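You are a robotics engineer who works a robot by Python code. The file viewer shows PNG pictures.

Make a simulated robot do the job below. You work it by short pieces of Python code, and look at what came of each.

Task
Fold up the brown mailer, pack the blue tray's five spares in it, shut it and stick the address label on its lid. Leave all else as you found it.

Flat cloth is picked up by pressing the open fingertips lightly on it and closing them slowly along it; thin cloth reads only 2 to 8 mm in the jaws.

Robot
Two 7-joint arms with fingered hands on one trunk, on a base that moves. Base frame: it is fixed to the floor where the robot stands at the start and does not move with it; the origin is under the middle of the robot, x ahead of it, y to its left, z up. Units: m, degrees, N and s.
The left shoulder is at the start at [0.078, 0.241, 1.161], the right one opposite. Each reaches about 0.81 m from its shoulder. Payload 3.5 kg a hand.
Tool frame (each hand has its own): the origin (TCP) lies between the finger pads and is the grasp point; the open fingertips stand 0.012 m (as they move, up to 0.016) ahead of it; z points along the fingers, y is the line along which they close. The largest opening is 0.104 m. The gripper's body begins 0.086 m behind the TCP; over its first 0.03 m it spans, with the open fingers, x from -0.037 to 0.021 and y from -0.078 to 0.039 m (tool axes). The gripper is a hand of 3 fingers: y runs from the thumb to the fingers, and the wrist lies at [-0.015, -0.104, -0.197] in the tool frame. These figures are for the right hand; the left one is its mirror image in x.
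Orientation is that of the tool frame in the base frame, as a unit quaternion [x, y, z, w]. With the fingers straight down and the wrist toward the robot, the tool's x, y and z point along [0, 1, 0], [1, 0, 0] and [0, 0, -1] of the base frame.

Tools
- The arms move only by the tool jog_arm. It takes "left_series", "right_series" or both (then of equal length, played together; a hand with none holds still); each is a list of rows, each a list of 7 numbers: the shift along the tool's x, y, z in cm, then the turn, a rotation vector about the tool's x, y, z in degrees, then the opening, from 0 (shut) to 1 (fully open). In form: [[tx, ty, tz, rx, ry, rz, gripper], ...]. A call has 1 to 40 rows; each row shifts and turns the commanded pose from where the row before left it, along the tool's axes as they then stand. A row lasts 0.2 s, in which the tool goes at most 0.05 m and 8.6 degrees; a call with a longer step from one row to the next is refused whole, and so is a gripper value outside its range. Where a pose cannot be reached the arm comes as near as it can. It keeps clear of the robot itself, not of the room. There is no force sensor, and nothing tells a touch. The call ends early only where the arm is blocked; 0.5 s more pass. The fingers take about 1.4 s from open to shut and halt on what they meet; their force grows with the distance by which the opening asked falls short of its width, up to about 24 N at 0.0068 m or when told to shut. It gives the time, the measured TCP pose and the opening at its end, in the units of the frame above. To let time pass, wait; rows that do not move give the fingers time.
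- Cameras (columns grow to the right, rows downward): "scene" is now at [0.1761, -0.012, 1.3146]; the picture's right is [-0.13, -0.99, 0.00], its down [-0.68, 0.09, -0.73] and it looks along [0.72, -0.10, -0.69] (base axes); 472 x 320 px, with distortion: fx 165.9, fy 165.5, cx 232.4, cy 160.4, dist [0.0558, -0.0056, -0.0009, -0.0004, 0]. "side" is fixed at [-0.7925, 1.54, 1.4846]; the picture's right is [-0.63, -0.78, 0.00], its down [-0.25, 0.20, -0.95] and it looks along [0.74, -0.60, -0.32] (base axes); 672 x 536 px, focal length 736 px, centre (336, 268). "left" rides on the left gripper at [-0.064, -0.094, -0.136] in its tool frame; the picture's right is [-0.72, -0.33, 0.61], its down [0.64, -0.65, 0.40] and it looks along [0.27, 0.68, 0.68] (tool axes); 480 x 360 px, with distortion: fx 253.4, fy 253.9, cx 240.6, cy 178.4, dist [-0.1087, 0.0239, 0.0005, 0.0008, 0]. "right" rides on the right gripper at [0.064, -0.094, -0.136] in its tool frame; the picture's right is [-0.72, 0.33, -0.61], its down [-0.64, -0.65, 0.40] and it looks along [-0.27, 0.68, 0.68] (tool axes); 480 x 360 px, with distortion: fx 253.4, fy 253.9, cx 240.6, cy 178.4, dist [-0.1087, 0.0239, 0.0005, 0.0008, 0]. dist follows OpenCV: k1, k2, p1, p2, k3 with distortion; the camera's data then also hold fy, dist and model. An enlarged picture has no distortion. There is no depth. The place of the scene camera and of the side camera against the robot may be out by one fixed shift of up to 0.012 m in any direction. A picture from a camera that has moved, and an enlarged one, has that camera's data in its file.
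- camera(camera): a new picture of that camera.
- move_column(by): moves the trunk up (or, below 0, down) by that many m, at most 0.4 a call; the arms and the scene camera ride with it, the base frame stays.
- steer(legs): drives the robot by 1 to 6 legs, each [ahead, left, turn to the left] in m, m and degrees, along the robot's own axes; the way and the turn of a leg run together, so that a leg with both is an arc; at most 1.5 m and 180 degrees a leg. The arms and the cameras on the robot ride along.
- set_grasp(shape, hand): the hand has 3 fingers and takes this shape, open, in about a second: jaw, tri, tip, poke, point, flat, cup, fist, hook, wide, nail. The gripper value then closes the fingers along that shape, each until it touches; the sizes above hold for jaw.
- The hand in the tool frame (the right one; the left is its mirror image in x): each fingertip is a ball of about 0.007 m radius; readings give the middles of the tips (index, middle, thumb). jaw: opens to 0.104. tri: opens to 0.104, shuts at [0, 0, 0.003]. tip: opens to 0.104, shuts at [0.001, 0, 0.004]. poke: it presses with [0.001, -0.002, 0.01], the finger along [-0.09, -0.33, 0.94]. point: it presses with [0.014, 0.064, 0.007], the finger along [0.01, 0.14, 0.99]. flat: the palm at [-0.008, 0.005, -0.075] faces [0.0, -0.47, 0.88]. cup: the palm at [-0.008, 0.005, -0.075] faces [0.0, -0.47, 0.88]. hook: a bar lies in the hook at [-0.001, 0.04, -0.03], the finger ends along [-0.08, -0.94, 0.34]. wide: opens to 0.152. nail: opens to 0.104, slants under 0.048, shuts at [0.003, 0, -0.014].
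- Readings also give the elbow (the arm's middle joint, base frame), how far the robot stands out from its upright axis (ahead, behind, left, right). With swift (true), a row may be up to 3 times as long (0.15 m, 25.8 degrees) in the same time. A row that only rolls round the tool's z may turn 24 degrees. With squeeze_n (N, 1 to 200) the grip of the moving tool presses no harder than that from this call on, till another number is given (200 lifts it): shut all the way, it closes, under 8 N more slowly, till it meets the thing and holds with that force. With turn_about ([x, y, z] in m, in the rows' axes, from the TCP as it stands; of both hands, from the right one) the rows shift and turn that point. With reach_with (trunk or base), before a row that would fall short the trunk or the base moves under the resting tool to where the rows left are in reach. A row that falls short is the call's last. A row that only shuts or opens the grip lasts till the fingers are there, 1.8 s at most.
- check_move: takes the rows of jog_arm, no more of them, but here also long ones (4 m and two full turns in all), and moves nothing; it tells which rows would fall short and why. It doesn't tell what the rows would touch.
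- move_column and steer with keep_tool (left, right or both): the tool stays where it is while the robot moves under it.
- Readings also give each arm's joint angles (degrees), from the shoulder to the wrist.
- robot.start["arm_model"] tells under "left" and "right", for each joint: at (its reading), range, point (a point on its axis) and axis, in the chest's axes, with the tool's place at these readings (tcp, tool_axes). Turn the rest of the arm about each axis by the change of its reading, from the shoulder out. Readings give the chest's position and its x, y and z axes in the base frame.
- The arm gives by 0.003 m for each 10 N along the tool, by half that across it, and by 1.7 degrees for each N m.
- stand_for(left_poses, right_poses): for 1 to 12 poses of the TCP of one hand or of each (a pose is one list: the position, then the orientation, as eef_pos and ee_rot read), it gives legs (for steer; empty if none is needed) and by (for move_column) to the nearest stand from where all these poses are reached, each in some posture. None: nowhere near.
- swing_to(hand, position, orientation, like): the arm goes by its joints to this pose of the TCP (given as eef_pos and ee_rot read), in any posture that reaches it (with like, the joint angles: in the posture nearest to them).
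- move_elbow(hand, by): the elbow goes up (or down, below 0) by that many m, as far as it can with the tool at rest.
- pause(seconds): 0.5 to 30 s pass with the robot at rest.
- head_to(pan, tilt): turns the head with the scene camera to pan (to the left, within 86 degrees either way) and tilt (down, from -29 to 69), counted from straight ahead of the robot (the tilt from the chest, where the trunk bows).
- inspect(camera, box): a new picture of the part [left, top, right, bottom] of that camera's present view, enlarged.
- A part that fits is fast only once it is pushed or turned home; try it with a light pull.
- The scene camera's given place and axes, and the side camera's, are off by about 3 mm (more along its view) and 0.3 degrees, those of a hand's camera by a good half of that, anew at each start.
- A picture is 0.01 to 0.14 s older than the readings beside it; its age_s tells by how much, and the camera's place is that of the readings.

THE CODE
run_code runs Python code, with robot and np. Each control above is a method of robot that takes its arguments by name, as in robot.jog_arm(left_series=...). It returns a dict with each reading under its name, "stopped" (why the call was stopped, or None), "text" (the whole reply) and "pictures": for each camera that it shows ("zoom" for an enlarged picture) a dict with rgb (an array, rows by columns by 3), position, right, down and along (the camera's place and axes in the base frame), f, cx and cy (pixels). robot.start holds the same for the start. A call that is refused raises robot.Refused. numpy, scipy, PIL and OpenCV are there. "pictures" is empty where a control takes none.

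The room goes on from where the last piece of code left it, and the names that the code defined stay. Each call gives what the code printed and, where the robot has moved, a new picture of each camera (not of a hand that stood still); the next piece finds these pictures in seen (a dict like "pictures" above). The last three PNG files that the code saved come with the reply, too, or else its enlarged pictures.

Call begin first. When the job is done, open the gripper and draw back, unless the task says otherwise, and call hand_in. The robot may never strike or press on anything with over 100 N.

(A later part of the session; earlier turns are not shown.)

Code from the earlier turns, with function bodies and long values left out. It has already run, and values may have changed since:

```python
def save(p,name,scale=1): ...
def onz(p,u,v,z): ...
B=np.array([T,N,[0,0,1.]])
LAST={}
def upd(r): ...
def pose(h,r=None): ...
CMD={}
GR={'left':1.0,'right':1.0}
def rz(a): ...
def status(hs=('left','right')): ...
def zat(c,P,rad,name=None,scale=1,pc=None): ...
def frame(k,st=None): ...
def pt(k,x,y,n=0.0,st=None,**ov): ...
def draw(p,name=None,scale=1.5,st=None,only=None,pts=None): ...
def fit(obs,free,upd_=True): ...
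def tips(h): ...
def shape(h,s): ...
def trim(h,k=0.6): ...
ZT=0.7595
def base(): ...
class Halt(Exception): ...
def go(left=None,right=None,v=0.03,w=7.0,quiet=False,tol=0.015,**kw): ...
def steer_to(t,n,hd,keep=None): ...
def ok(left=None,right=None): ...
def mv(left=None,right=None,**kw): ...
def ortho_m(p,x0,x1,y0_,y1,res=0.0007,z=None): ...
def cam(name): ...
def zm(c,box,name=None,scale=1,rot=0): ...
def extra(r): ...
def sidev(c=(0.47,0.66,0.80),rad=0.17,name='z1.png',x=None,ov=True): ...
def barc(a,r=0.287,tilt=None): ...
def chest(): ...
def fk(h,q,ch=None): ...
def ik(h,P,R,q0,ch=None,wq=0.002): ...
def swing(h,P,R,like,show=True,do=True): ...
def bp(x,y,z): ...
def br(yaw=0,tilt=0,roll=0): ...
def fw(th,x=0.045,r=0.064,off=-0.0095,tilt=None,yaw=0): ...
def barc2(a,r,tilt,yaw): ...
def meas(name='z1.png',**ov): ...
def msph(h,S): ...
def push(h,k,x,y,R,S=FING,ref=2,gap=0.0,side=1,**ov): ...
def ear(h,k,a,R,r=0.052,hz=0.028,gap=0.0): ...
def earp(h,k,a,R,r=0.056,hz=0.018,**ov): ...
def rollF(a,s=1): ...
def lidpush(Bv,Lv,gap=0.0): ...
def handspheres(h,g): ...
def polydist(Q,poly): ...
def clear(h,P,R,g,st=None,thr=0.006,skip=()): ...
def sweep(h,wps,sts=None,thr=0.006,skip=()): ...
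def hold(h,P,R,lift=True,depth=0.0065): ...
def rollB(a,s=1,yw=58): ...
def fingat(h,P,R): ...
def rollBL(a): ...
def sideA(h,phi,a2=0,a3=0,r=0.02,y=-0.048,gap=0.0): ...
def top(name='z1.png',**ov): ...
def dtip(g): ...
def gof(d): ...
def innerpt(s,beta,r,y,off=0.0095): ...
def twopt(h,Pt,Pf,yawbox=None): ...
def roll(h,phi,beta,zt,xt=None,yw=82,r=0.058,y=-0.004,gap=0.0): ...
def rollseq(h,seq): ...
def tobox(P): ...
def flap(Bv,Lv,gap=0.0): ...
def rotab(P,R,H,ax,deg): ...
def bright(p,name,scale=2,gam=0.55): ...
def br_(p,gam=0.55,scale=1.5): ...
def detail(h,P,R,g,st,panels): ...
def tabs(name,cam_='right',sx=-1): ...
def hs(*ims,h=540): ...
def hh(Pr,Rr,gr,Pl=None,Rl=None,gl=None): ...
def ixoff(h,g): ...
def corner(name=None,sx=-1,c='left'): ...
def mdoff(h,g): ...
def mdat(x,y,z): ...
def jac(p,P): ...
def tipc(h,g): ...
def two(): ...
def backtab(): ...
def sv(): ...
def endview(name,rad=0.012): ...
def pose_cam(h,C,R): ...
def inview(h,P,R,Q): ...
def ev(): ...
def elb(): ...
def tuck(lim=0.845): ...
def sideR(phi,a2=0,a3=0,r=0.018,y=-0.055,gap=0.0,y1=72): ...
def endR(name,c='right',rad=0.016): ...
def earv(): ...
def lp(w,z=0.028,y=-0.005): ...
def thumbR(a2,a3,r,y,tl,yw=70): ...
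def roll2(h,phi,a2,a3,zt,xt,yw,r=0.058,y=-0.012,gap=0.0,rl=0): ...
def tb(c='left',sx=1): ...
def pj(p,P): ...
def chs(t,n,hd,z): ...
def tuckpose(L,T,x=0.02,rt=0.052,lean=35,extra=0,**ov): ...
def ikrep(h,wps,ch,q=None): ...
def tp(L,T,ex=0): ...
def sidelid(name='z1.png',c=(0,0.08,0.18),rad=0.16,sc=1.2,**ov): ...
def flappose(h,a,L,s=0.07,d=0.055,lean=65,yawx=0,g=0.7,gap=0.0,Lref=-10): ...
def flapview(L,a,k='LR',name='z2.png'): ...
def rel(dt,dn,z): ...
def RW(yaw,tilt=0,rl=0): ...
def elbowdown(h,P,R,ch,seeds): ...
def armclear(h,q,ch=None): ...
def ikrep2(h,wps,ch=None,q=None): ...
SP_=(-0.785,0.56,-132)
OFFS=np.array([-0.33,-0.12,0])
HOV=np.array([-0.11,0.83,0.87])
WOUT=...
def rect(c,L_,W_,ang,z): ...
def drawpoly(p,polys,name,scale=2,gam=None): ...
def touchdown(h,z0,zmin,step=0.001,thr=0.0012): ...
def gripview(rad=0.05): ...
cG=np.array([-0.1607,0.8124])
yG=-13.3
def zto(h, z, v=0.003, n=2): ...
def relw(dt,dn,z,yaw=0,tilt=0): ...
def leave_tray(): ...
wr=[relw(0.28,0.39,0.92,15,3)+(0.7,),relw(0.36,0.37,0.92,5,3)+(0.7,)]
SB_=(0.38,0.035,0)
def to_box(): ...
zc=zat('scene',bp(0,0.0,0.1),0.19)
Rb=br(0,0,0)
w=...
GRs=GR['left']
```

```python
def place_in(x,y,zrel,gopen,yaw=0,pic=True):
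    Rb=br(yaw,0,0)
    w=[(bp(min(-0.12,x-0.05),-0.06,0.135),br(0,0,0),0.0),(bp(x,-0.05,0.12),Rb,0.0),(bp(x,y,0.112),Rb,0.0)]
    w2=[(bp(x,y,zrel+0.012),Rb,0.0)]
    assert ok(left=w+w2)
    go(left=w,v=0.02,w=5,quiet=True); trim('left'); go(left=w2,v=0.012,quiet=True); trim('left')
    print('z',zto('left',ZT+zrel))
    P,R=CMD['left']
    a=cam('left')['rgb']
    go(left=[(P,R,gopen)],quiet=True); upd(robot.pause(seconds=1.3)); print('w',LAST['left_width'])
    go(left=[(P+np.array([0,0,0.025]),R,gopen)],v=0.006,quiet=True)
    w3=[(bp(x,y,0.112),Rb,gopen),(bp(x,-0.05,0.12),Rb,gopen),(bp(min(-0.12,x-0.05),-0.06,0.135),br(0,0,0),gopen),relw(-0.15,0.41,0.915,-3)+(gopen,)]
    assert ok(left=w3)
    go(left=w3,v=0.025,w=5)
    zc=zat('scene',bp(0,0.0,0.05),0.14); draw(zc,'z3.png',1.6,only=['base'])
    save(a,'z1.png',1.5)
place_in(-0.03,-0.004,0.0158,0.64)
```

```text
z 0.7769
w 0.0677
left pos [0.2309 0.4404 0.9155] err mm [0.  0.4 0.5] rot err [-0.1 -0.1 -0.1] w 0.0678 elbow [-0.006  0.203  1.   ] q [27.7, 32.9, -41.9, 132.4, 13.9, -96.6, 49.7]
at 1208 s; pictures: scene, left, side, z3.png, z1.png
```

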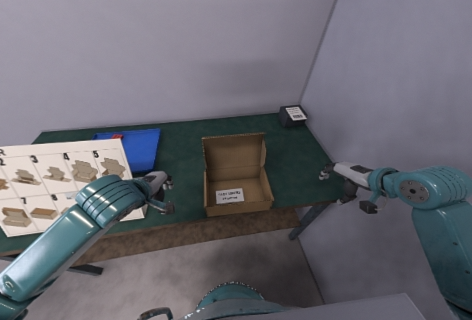

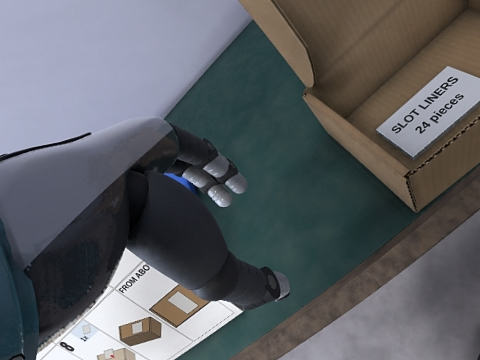

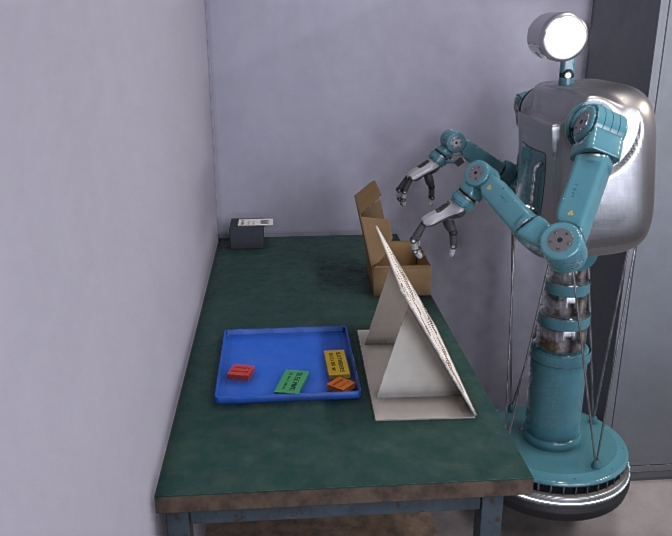

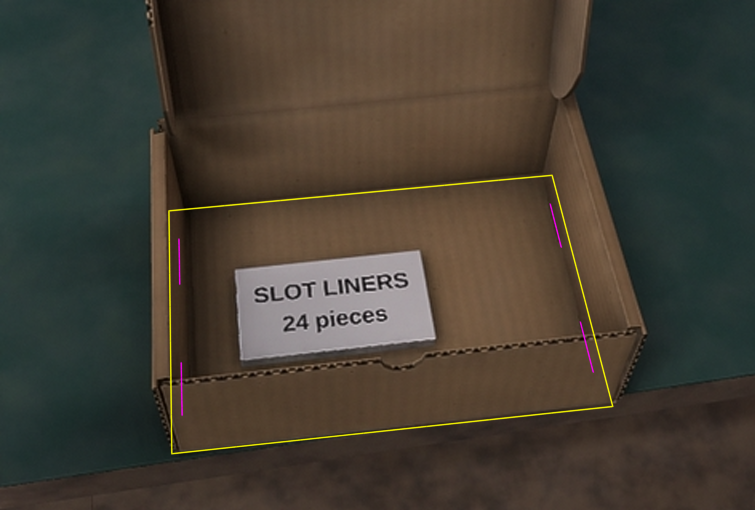

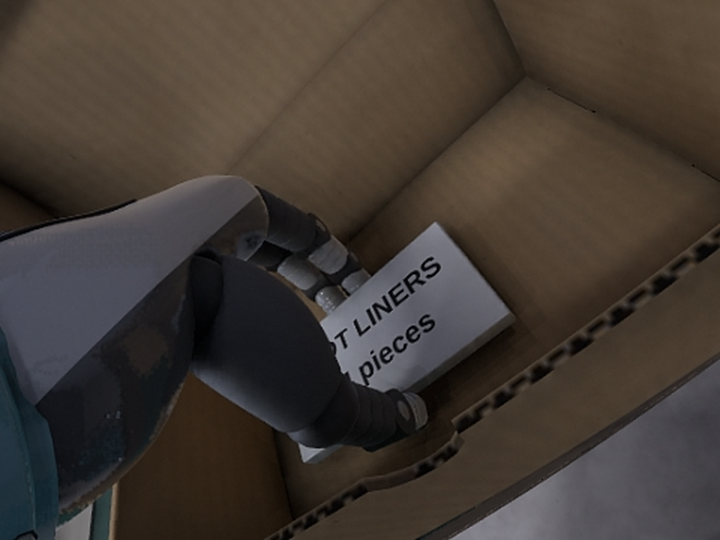

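```python
def to_tray():
    steer_to(-0.1,0.03,0)
    steer_to(-0.35,0.04,0)
    steer_to(-1.05,0.045,0)
    steer_to(-1.113,0.40,0)
    steer_to(-1.113,0.40,-132)
    steer_to(SP_[0]+OFFS[0],SP_[1]+OFFS[1],SP_[2])
    w=[(p,r,0.7) for p,r,_ in WOUT]
    assert ok(left=w)
    go(left=w,v=0.03,w=6,quiet=True)
    if pose('left') is not None:
        E=B@np.array(LAST['left_elbow']) if False else None
    upd(robot.move_elbow(hand='left',by=-0.05)); status(('left',))
    steer_to(SP_[0]+OFFS[0],SP_[1],SP_[2])
    steer_to(*SP_)
    upd(robot.head_to(pan=48,tilt=45))
    status(('left',))
to_tray()
pl=cam('left'); drawpoly(pl,[rect(cG,0.1005,0.05,yG,0.7717)],'z1.png');
```

```text
base [-0.099   0.0263  0.1   ] None []
base [-0.3448  0.0394 -0.3   ] None []
base [-1.0381  0.0425  0.6   ] None []
base [-1.1102  0.3961  0.1   ] None []
base [  -1.1168    0.4015 -133.4   ] None []
base [  -1.1137    0.4403 -131.8   ] None []
left pos [-0.4397  0.7102  0.872 ] err mm [0.3 0.2 2. ] rot err [ 0.2 -0.2  0.1] w 0.0735 elbow [-0.79   0.799  1.062] q [-19.1, 50.6, 30.2, 100.3, 22.1, -77.6, 64.0]
base [  -1.1132    0.5591 -131.5   ] None []
base [  -0.7876    0.5535 -132.    ] None []
left pos [-0.1145  0.8236  0.872 ] err mm [ 0.1 -0.1  0.3] rot err [0. 0. 0.] w 0.0735 elbow [-0.462  0.913  1.062] q [-19.2, 50.6, 30.1, 100.2, 22.1, -77.6, 64.1]
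at 1238 s; pictures: scene, right, left, side, z1.png
```

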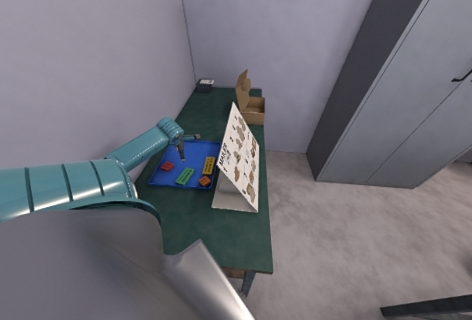

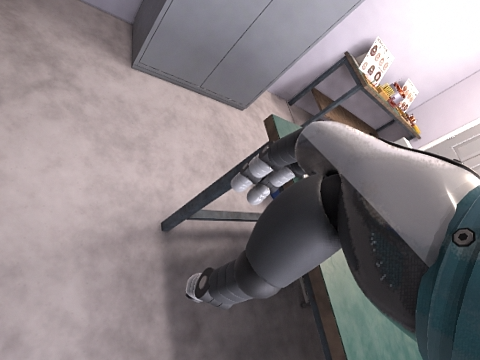

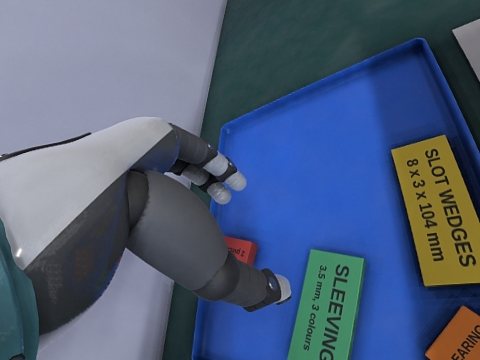

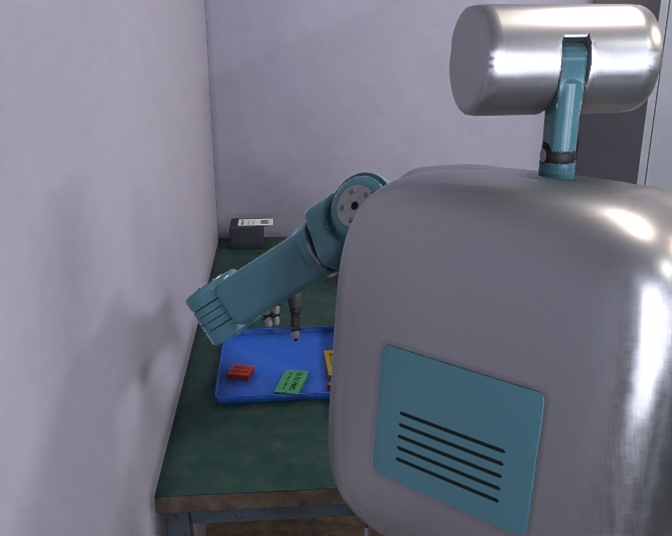

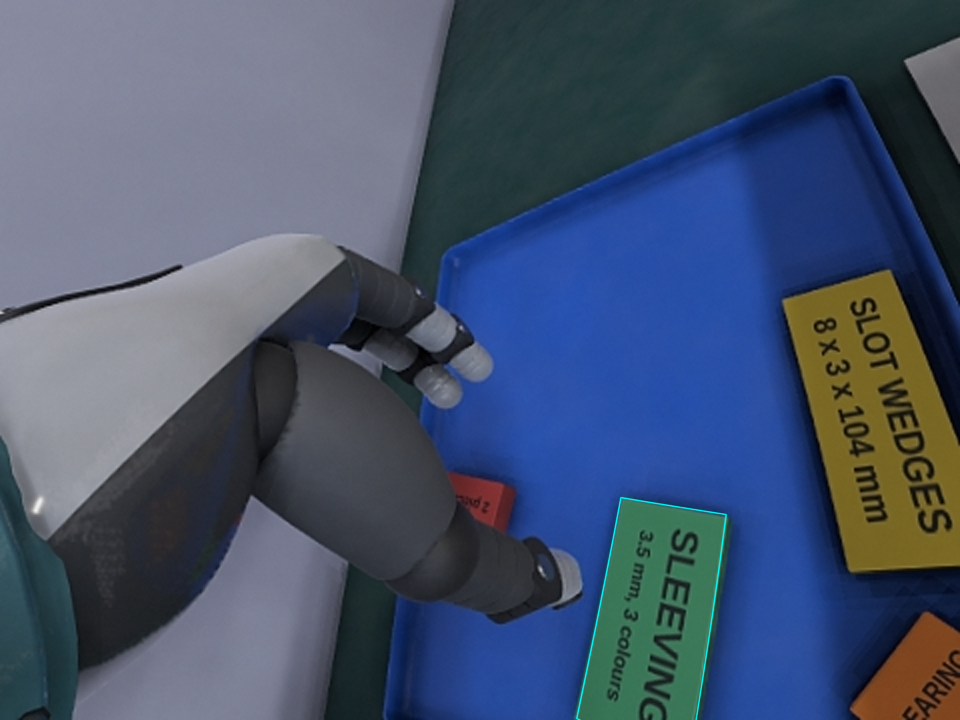

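```python
upd(robot.move_elbow(hand='left',by=-0.06)); status(('left',))
cR=np.array([-0.110,0.9196]); yR=-12.5
w=[(np.array([cR[0],cR[1],0.85]),RW(-45),0.3),(np.array([cR[0],cR[1],0.815]),RW(-45),0.1)]
ikrep2('left',w); assert ok(left=w)
go(left=w,v=0.02,squeeze_n=14); trim('left'); upd(robot.pause(seconds=0.5))
pl=cam('left'); drawpoly(pl,[rect(cR,0.0477,0.045,yR,0.7765)],'z1.png');
z=zat('scene',np.array([cR[0],cR[1],0.78]),0.07); drawpoly(z,[rect(cR,0.0477,0.045,yR,0.7765)],'z2.png',1.5,0.7);
print(np.round(tips('left'),4))
```

```text
left pos [-0.1137  0.8237  0.8709] err mm [ 0.9 -0.  -0.8] rot err [-0.1  0.  -0. ] w 0.0735 elbow [-0.474  0.854  1.001] q [-6.0, 36.0, 37.2, 100.3, 10.9, -83.0, 45.8]
   [ -7  38  45  87   8 -78  50] 0.0002 elb [-0.472  0.863  1.009] wr [-0.195  0.856  1.047] sign,wall (np.float64(0.204), np.float64(0.112))
   [ -6  36  42  82   6 -72  51] 0.0001 elb [-0.474  0.855  1.002] wr [-0.195  0.856  1.012] sign,wall (np.float64(0.203), np.float64(0.119))
left pos [-0.1112  0.9202  0.8143] err mm [-1.2  0.6 -0.7] rot err [-0.2  0.  -0.1] w 0.009 elbow [-0.473  0.852  1.002] q [-5.1, 35.3, 43.0, 81.6, 6.1, -72.3, 49.8]
[[-0.0989  0.9245  0.8106]
 [-0.1105  0.9372  0.8098]
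 [-0.121   0.9105  0.8116]]
at 1242 s; pictures: scene, left, side, z1.png, z2.png
```

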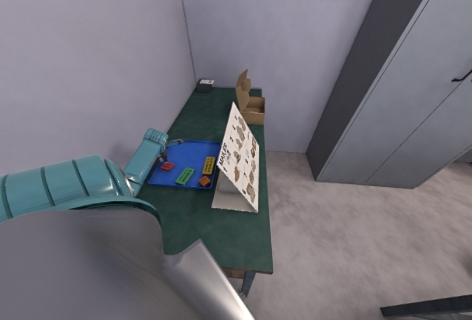

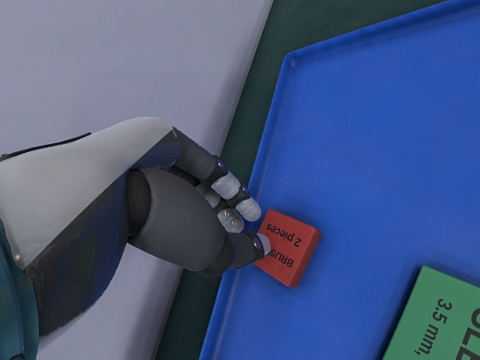

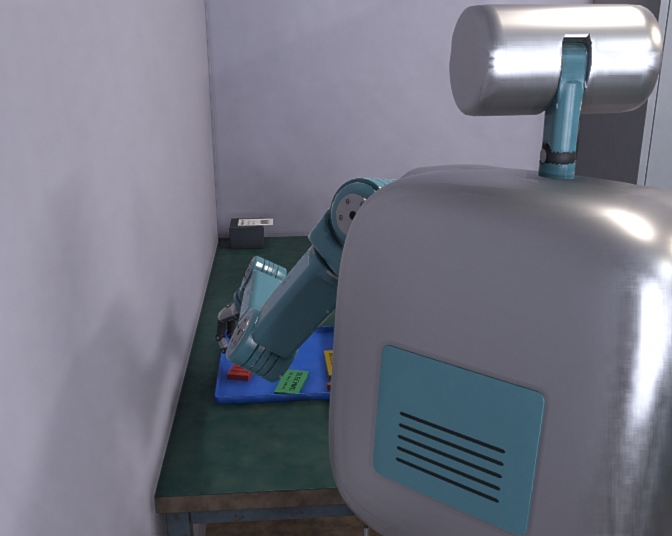

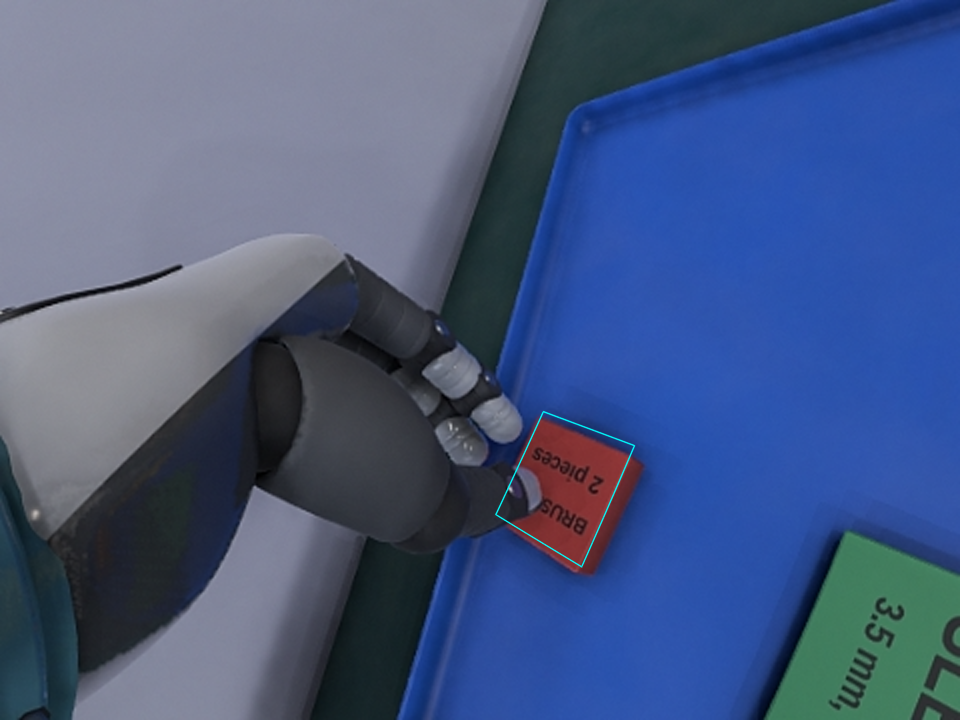

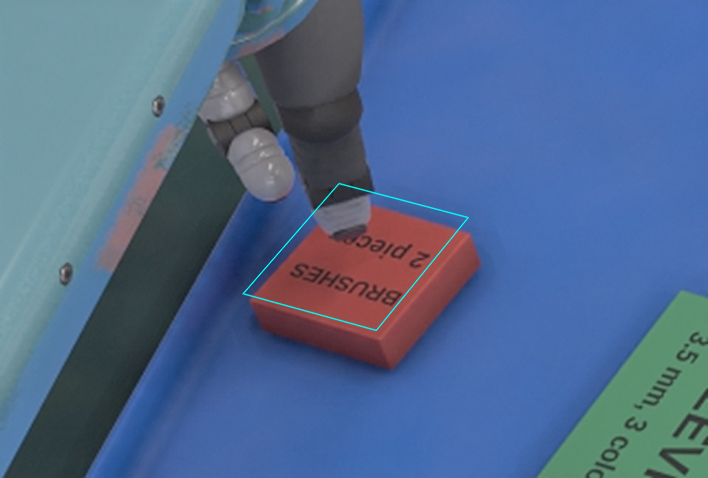

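```python
P,R=CMD['left']
P=P+np.array([-0.001,-0.005,0])
go(left=[(np.array([P[0],P[1],0.793]),R,0.1)],v=0.008,quiet=True); e0=pose('left')[0]-CMD['left'][0]; print(e0)
Pz=np.array([P[0],P[1],0.7862])
go(left=[(Pz,R,0.1)],v=0.002); 
go(left=[(Pz+np.array([0.042,-0.04,0]),R,0.1)],v=0.006)
go(left=[(Pz+np.array([0.042,-0.04,0.03]),R,0.1)],v=0.006)
cR2=np.array([-0.1105+0.042,0.918-0.04])
pl=cam('left'); drawpoly(pl,[rect(cR2,0.0477,0.045,yR,0.7765),rect(cG,0.1005,0.05,yG,0.7717)],'z1.png');
```

```text
[ 0.0008  0.0004 -0.0008]
left pos [-0.1089  0.9155  0.79  ] err mm [2.8 0.6 3.8] rot err [-0.1 -0.1 -0. ] w 0.009 elbow [-0.477  0.847  0.994] q [-3.6, 34.0, 41.1, 77.9, 4.2, -68.4, 50.9]
left pos [-0.0691  0.8751  0.785 ] err mm [ 0.6  0.2 -1.2] rot err [-0.1  0.  -0. ] w 0.0092 elbow [-0.432  0.815  1.   ] q [8.1, 35.8, 33.3, 68.6, -0.6, -67.8, 53.3]
left pos [-0.0705  0.8764  0.8171] err mm [-0.8  1.4  0.9] rot err [-0.1  0.  -0. ] w 0.0093 elbow [-0.431  0.822  1.003] q [6.8, 36.7, 35.1, 74.4, 0.8, -73.3, 51.8]
at 1248 s; pictures: scene, left, side, z1.png
```

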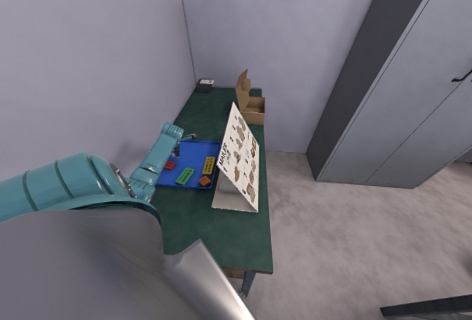

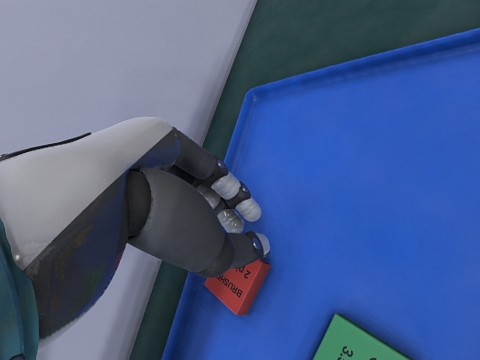

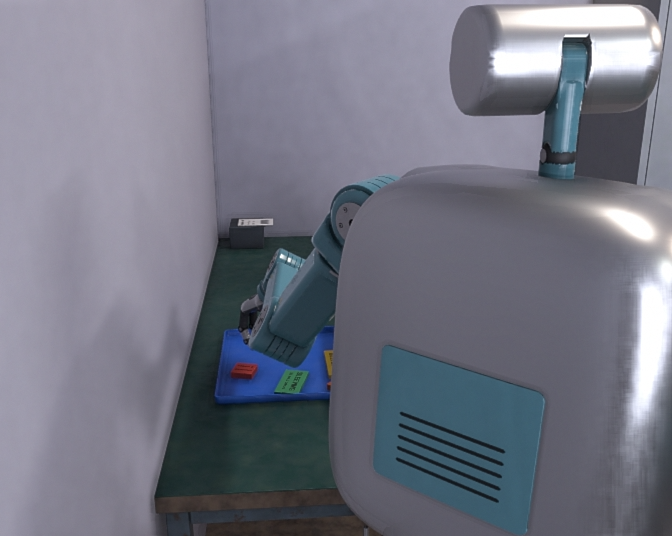

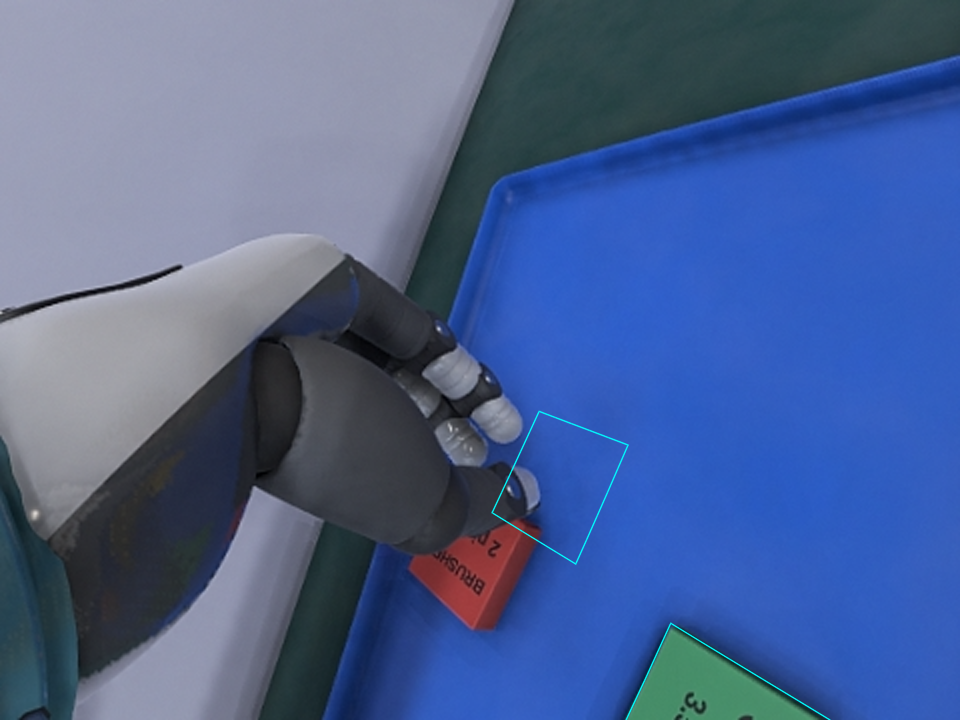

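```python
w=[(np.array([-0.10,0.87,0.85]),RW(-20),0.55)]
assert ok(left=w); go(left=w,v=0.02)
upd(robot.pause(seconds=0.5))
pl=cam('left')
zr=zat('left',np.array([-0.103,0.925,0.775]),0.06)
drawpoly(zr,[rect((-0.103,0.913),0.0477,0.045,yR,0.7765),np.array([[-0.2,0.962,0.7785],[0,0.963,0.7785]]),np.array([[-0.2,0.958,0.7635],[0,0.959,0.7635]])],'z1.png',2,0.7)
zs=zat('side',np.array([-0.103,0.925,0.775]),0.06)
drawpoly(zs,[rect((-0.103,0.913),0.0477,0.045,yR,0.7765),np.array([[-0.2,0.962,0.7785],[0,0.963,0.7785]]),np.array([[-0.2,0.958,0.7635],[0,0.959,0.7635]])],'z2.png',1.3,0.7);
```

```text
left pos [-0.0992  0.8699  0.8509] err mm [ 0.8 -0.1  0.9] rot err [-0.2 -0.   0.3] w 0.0504 elbow [-0.424  0.798  0.999] q [12.6, 34.2, 34.7, 80.4, -11.8, -94.8, 70.3]
at 1250 s; pictures: scene, left, side, z1.png, z2.png
```

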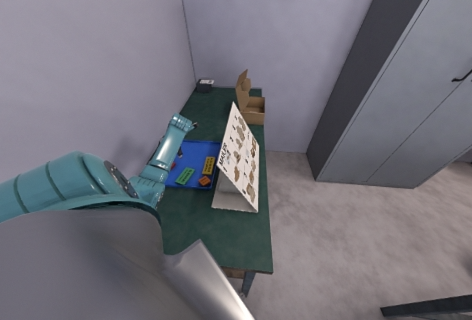

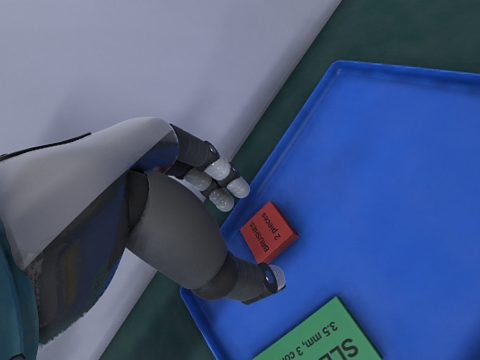

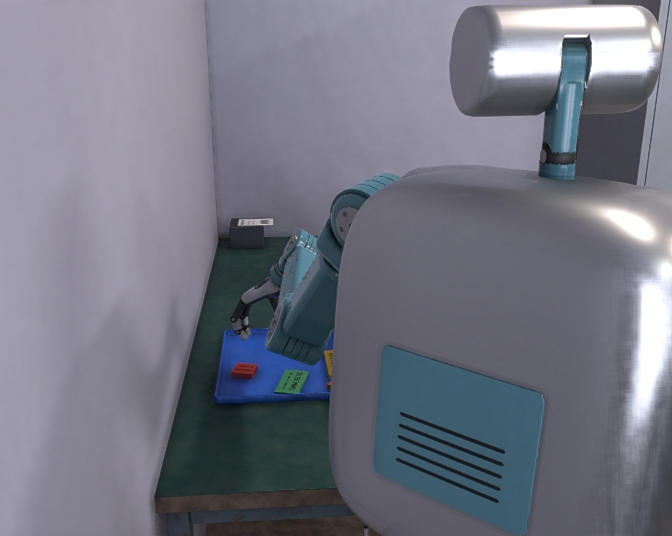

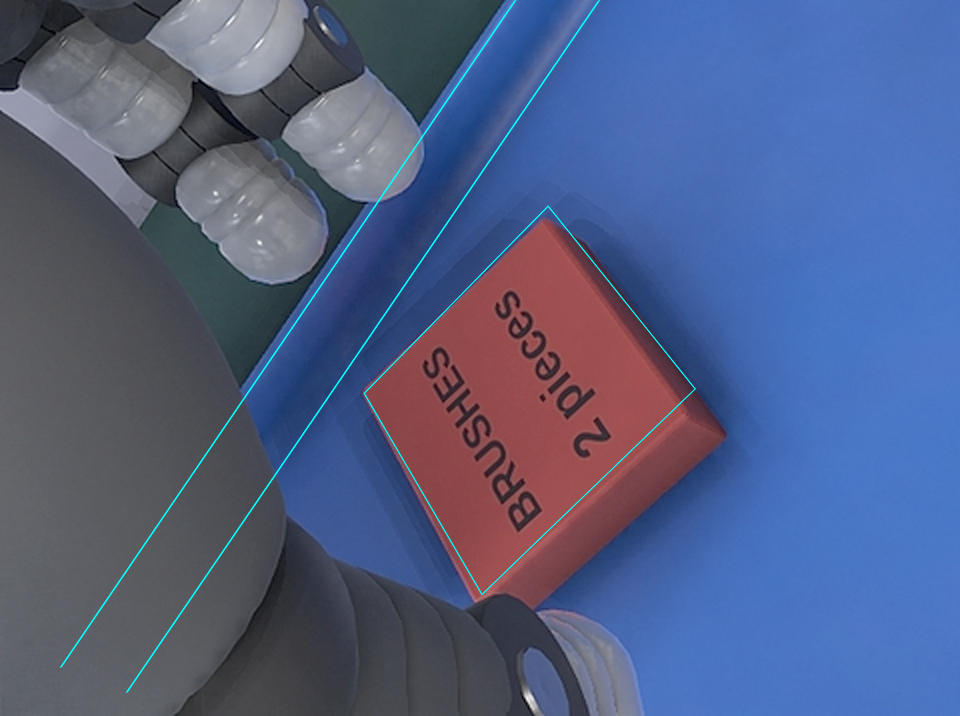

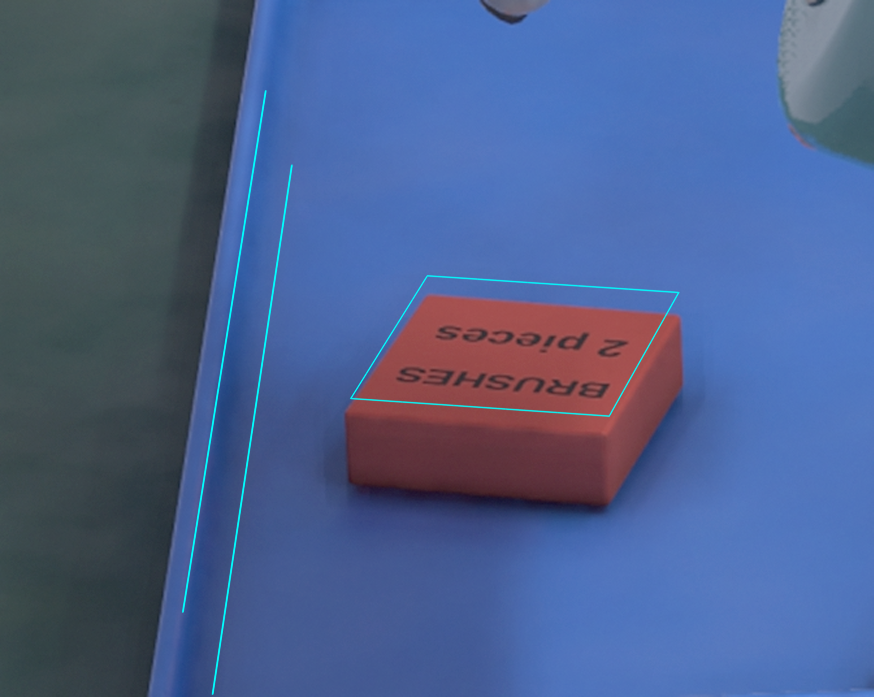

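```python
cR=np.array([-0.1035,0.9125]); yR=-11.8
def pick(c,yaw,gopen,zc=0.7742,sq=10,lift=0.03,press=True):
    R=RW(yaw)
    w=[(np.array([c[0],c[1],0.825]),R,gopen),(np.array([c[0],c[1],0.795]),R,gopen,0.012)]
    print(sweep('left',w,thr=0.05,skip=('table',))); assert ok(left=w)
    go(left=w,v=0.02,w=6,quiet=True); upd(robot.pause(seconds=0.5)); trim('left')
    P,R=CMD['left']
    go(left=[(np.array([P[0],P[1],0.781]),R,gopen)],v=0.006,quiet=True); trim('left')
    P,R=CMD['left']
    go(left=[(np.array([P[0],P[1],zc]),R,gopen)],v=0.003)
    a=gripview()
    P,R=CMD['left']
    go(left=[(P,R,0.0)],quiet=True,squeeze_n=sq); upd(robot.pause(seconds=0.8)); print('w',LAST['left_width'])
    go(left=[(P+np.array([0,0,lift]),R,0.0)],v=0.005)
    save(np.hstack([a,gripview()]),'z1.png',1.4)
pick(cG,yG,0.64)
```

```text
sweep left {'sign': (49.7, 'wrist', 8), 'table': (24.3, 'md0', 11)}
{'sign': (49.7, 'wrist', 8), 'table': (24.3, 'md0', 11)}
left pos [-0.1591  0.813   0.7755] err mm [ 0.2 -0.2  1.3] rot err [0.2 0.  0. ] w 0.0665 elbow [-0.475  0.761  0.961] q [8.3, 21.4, 30.3, 85.1, -20.1, -95.4, 84.1]
w 0.0438
left pos [-0.1594  0.8131  0.8034] err mm [-0.1 -0.  -0.8] rot err [-0. -0.  0.] w 0.0427 elbow [-0.471  0.766  0.964] q [8.4, 22.1, 31.1, 90.2, -19.8, -100.2, 81.4]
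at 1258 s; pictures: scene, left, side, z1.png
```

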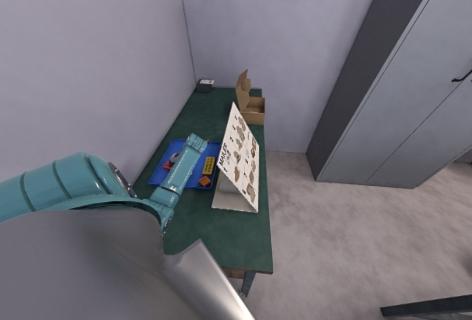

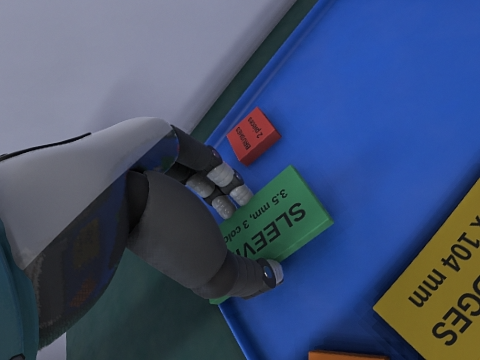

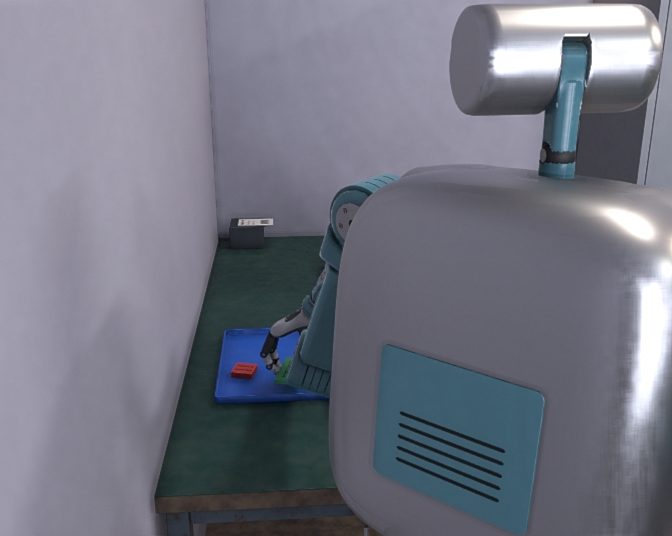

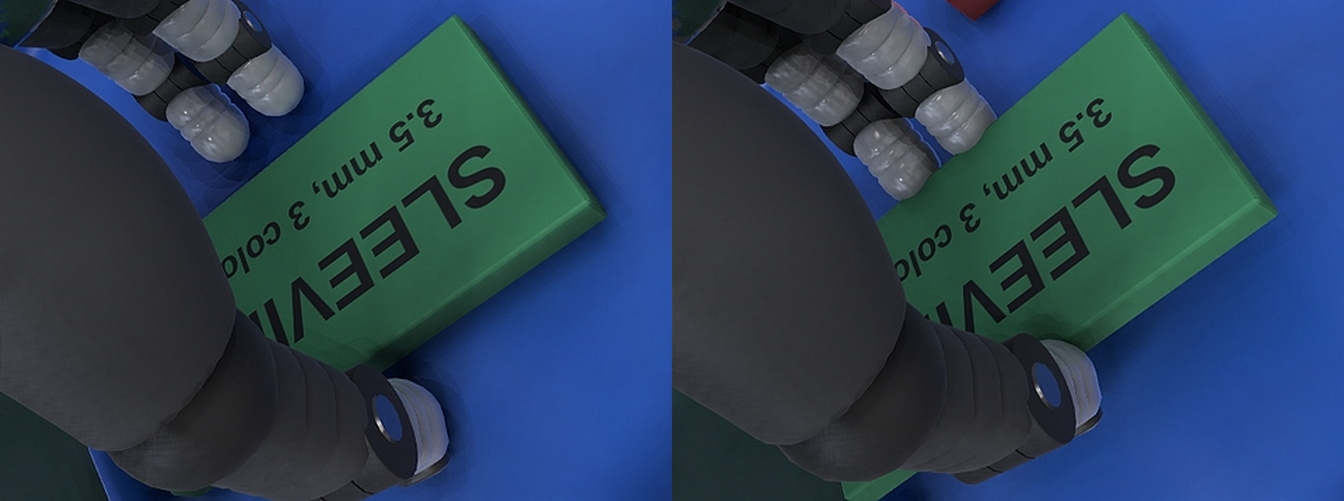

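```python
def regrip(c,yaw,zrest,gopen,dz=0.005):
    R=RW(yaw)
    w=[(np.array([c[0],c[1],0.806]),R,0.0),(np.array([c[0],c[1],zrest+0.005]),R,0.0,0.005)]
    assert ok(left=w)
    go(left=w,v=0.015,w=5,quiet=True); trim('left')
    print('rest',zto('left',zrest))
    a=gripview()
    P,R=CMD['left']
    go(left=[(P,R,gopen)],quiet=True); upd(robot.pause(seconds=1.2)); print('w',LAST['left_width'])
    print('low',zto('left',zrest-dz))
    b_=gripview()
    P,R=CMD['left']
    go(left=[(P,R,0.0)],quiet=True,squeeze_n=14); upd(robot.pause(seconds=0.8)); print('w',LAST['left_width'])
    go(left=[(P+np.array([0,0,0.022]),R,0.0)],v=0.005)
    save(np.hstack([a,b_,gripview()]),'z1.png',1.1)
regrip(cR+np.array([0,-0.001]),-12.5,0.7895,0.585)
```

```text
rest 0.7889
w 0.061
low 0.7842
w 0.0415
left pos [-0.1054  0.9107  0.8063] err mm [-2.3 -0.8 -0.4] rot err [0.1 0.1 0. ] w 0.0416 elbow [-0.419  0.8    0.999] q [12.6, 34.5, 36.9, 68.8, -13.8, -87.3, 76.1]
at 1268 s; pictures: scene, left, side, z1.png
```

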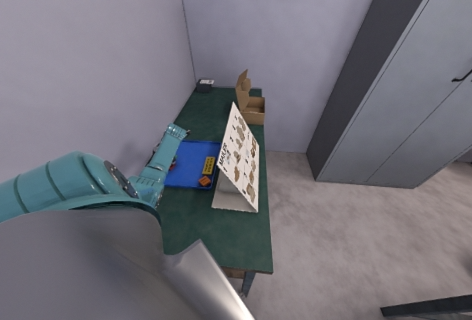

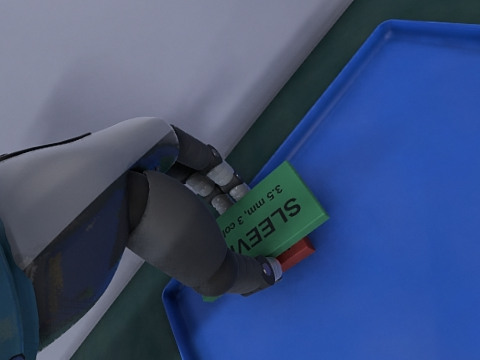

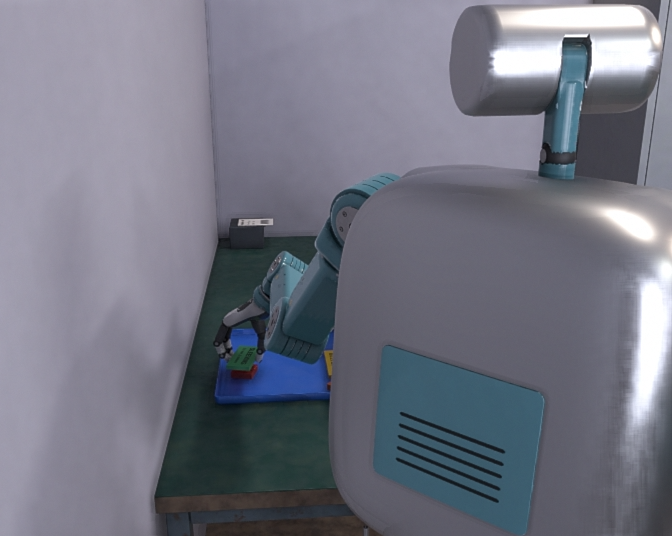

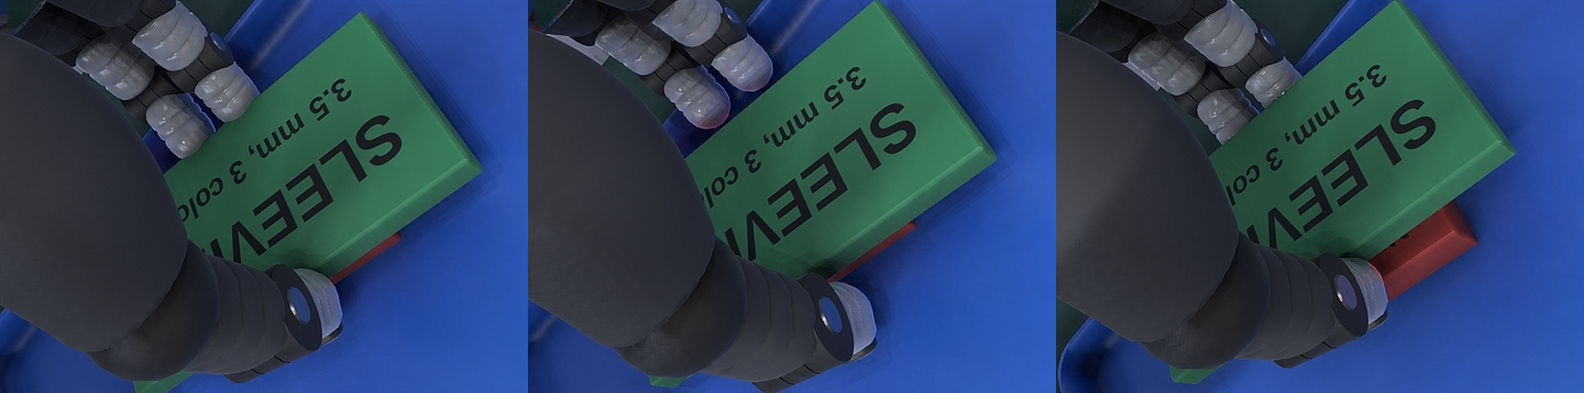

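```python
def to_hover():
    P,R=CMD['left']; g_=GR['left']
    w=[(np.array([P[0],P[1],max(P[2],0.82)]),R,g_),(HOV,RW(-60),g_)]
    print(sweep('left',w,thr=0.04,skip=('table',))); assert ok(left=w)
    go(left=w,v=0.02,w=5)
to_hover(); a=gripview()
leave_tray(); to_box()
save(np.hstack([a,gripview()]),'z1.png',1.4)
zc=zat('scene',bp(0,0.0,0.05),0.14); draw(zc,'z3.png',1.6,only=['base','L1','R1','F'])
```

```text
sweep left {}
{}
left pos [-0.1098  0.8289  0.8694] err mm [ 0.2 -1.1 -0.6] rot err [ 0.2  0.1 -0.2] w 0.0419 elbow [-0.477  0.848  0.995] q [-4.3, 34.6, 38.2, 98.9, 9.6, -82.4, 42.9]
base [  -1.1206    0.5563 -131.7   ] None []
base [  -1.1127    0.4401 -132.    ] None []
left pos [-0.7067  0.2755  0.9137] err mm [ 0.9 -1.7 -1.3] rot err [-0.2  0.1  0.1] w 0.0423 elbow [-0.81   0.587  0.95 ] q [15.0, 15.8, -26.1, 132.3, 2.2, -99.4, 28.5]
base [  -1.1122    0.4005 -132.2   ] None []
base [-1.1077  0.4019 -3.6   ] None []
Traceback (most recent call last):
  File "code264", line 7, in <module>
    leave_tray(); to_box()
                  ~~~~~~^^
  File "code255", line 4, in to_box
    steer_to(-1.113,0.40,0)
    ~~~~~~~~^^^^^^^^^^^^^^^
  File "code35", line 31, in steer_to
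    if r['stopped'] or np.hypot(b[0]-t,b[1]-n)>0.02 or abs(b[2]-hd)>3: raise Halt()
                                                                       ^^^^^^^^^^^^
Halt
at 1286 s; pictures: scene, right, left, side, 1904_zoom.png
```

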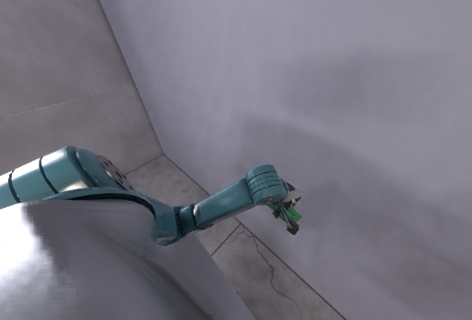

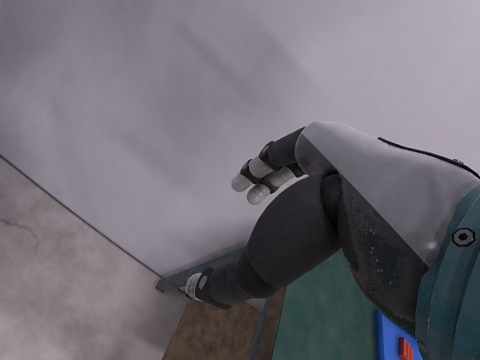

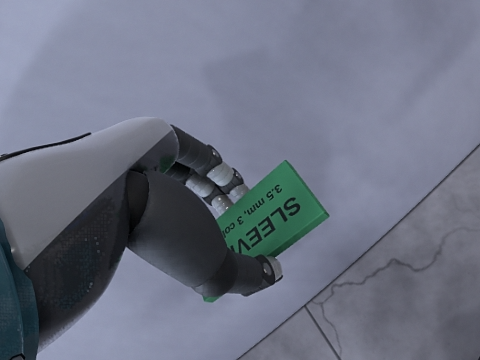

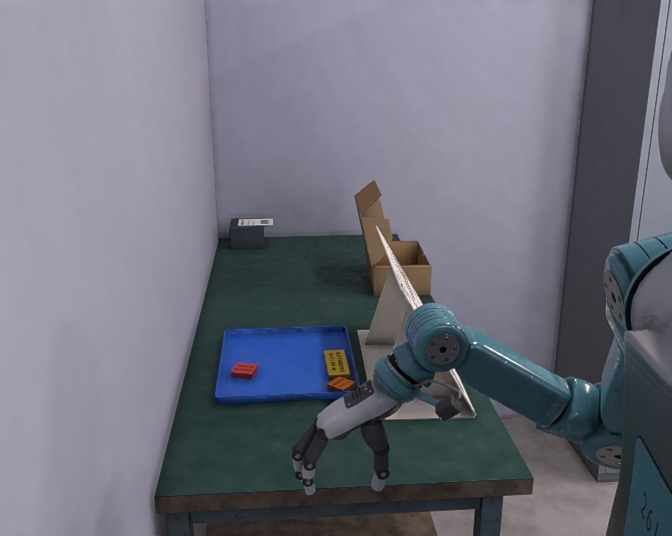

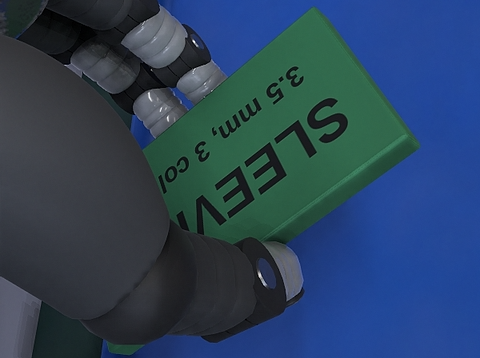

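```python
_steer0=steer_to
def steer_to(t,n,hd,keep=None):
    try: _steer0(t,n,hd,keep)
    except Halt:
        b=base()
        if LAST.get('stopped') or np.hypot(b[0]-t,b[1]-n)>0.04 or abs(b[2]-hd)>7: raise
        _steer0(t,n,hd,keep)
print(LAST.get('stopped'))
steer_to(-1.113,0.40,0)
steer_to(-1.05,0.045,0); steer_to(-0.35,0.04,0); steer_to(-0.1,0.03,0); steer_to(*SB_)
upd(robot.head_to(pan=-8,tilt=50)); print(LAST['left_width'])
save(np.hstack([a,gripview()]),'z1.png',1.4)
zc=zat('scene',bp(0,0.0,0.05),0.14); draw(zc,'z3.png',1.6,only=['base','L1','R1','F'])
```

```text
None
base [-1.1163  0.4025 -0.1   ] None []
base [-1.0539  0.0381 -0.4   ] None []
base [-0.3536  0.0373 -0.5   ] None []
base [-0.1044  0.0281 -0.8   ] None []
base [0.3914 0.0388 0.4   ] None []
0.0416
at 1302 s; pictures: scene, right, left, side, z1.png, z3.png
```

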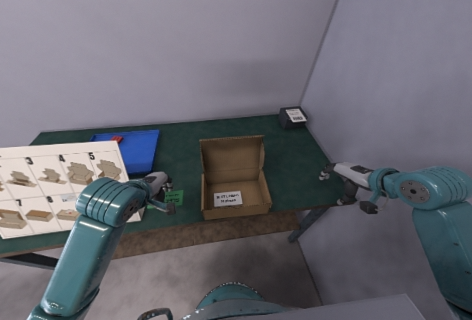

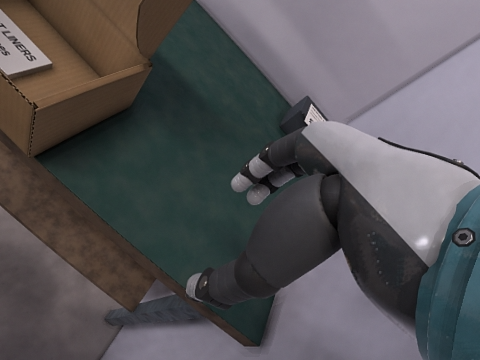

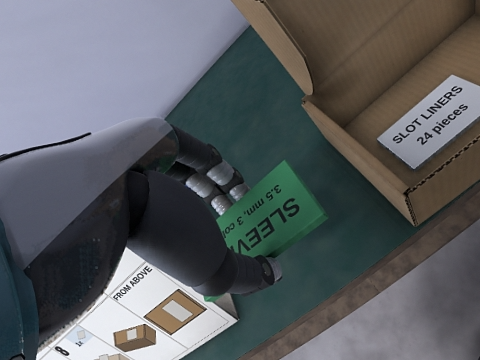

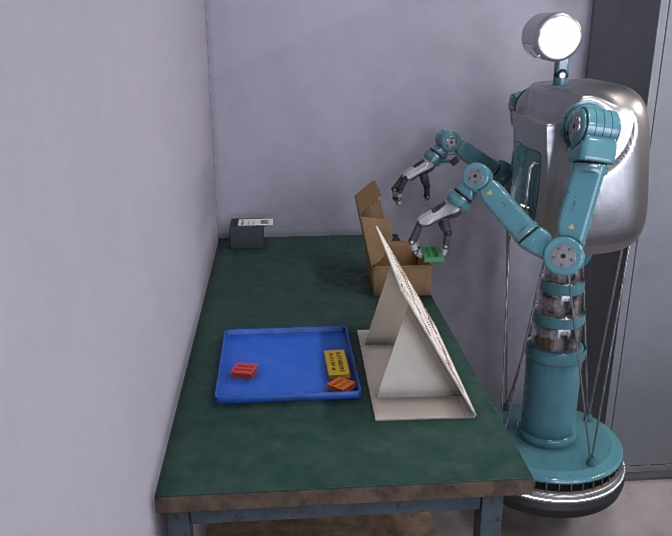

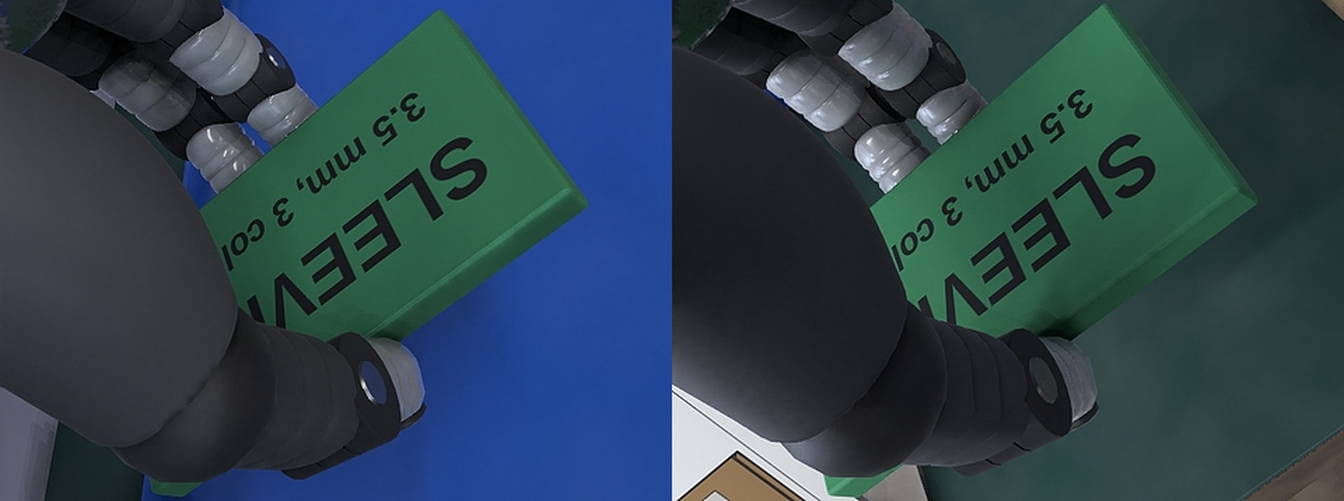

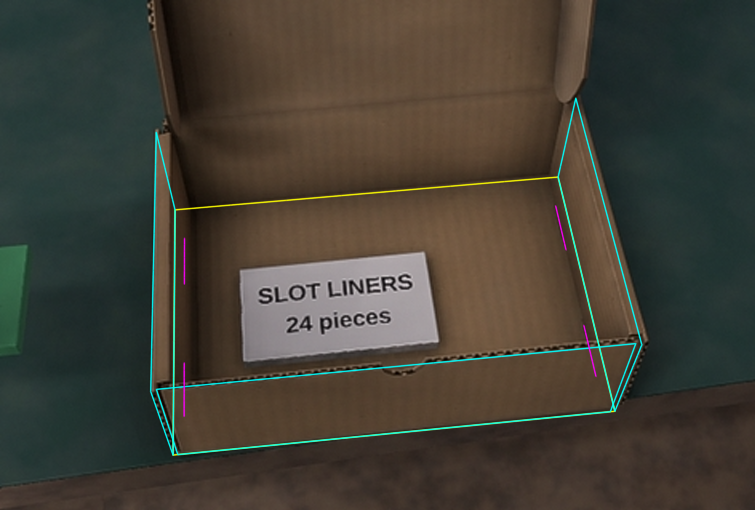

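```python
cs=[tobox(onz(zc,u/1.6,v/1.6,0.7702)) for u,v in [(241,270),(425,252),(439,342),(244,361)]]
print(np.round(cs,4),np.mean(cs,0))
place_in(-0.03,-0.004,0.0222,0.6)
```

```text
[[-0.0794  0.0251  0.0107]
 [ 0.0289  0.0261  0.0107]
 [ 0.0293 -0.031   0.0107]
 [-0.0794 -0.0313  0.0107]] [-0.0251 -0.0028  0.0107]
z 0.7847
w 0.0612
left pos [0.2369 0.4486 0.9136] err mm [-1.8  0.9 -1.4] rot err [0.  0.4 0.3] w 0.0612 elbow [0.021 0.197 0.985] q [23.8, 29.9, -37.4, 132.7, 11.2, -97.8, 44.9]
at 1315 s; pictures: scene, left, side, z3.png, z1.png
```

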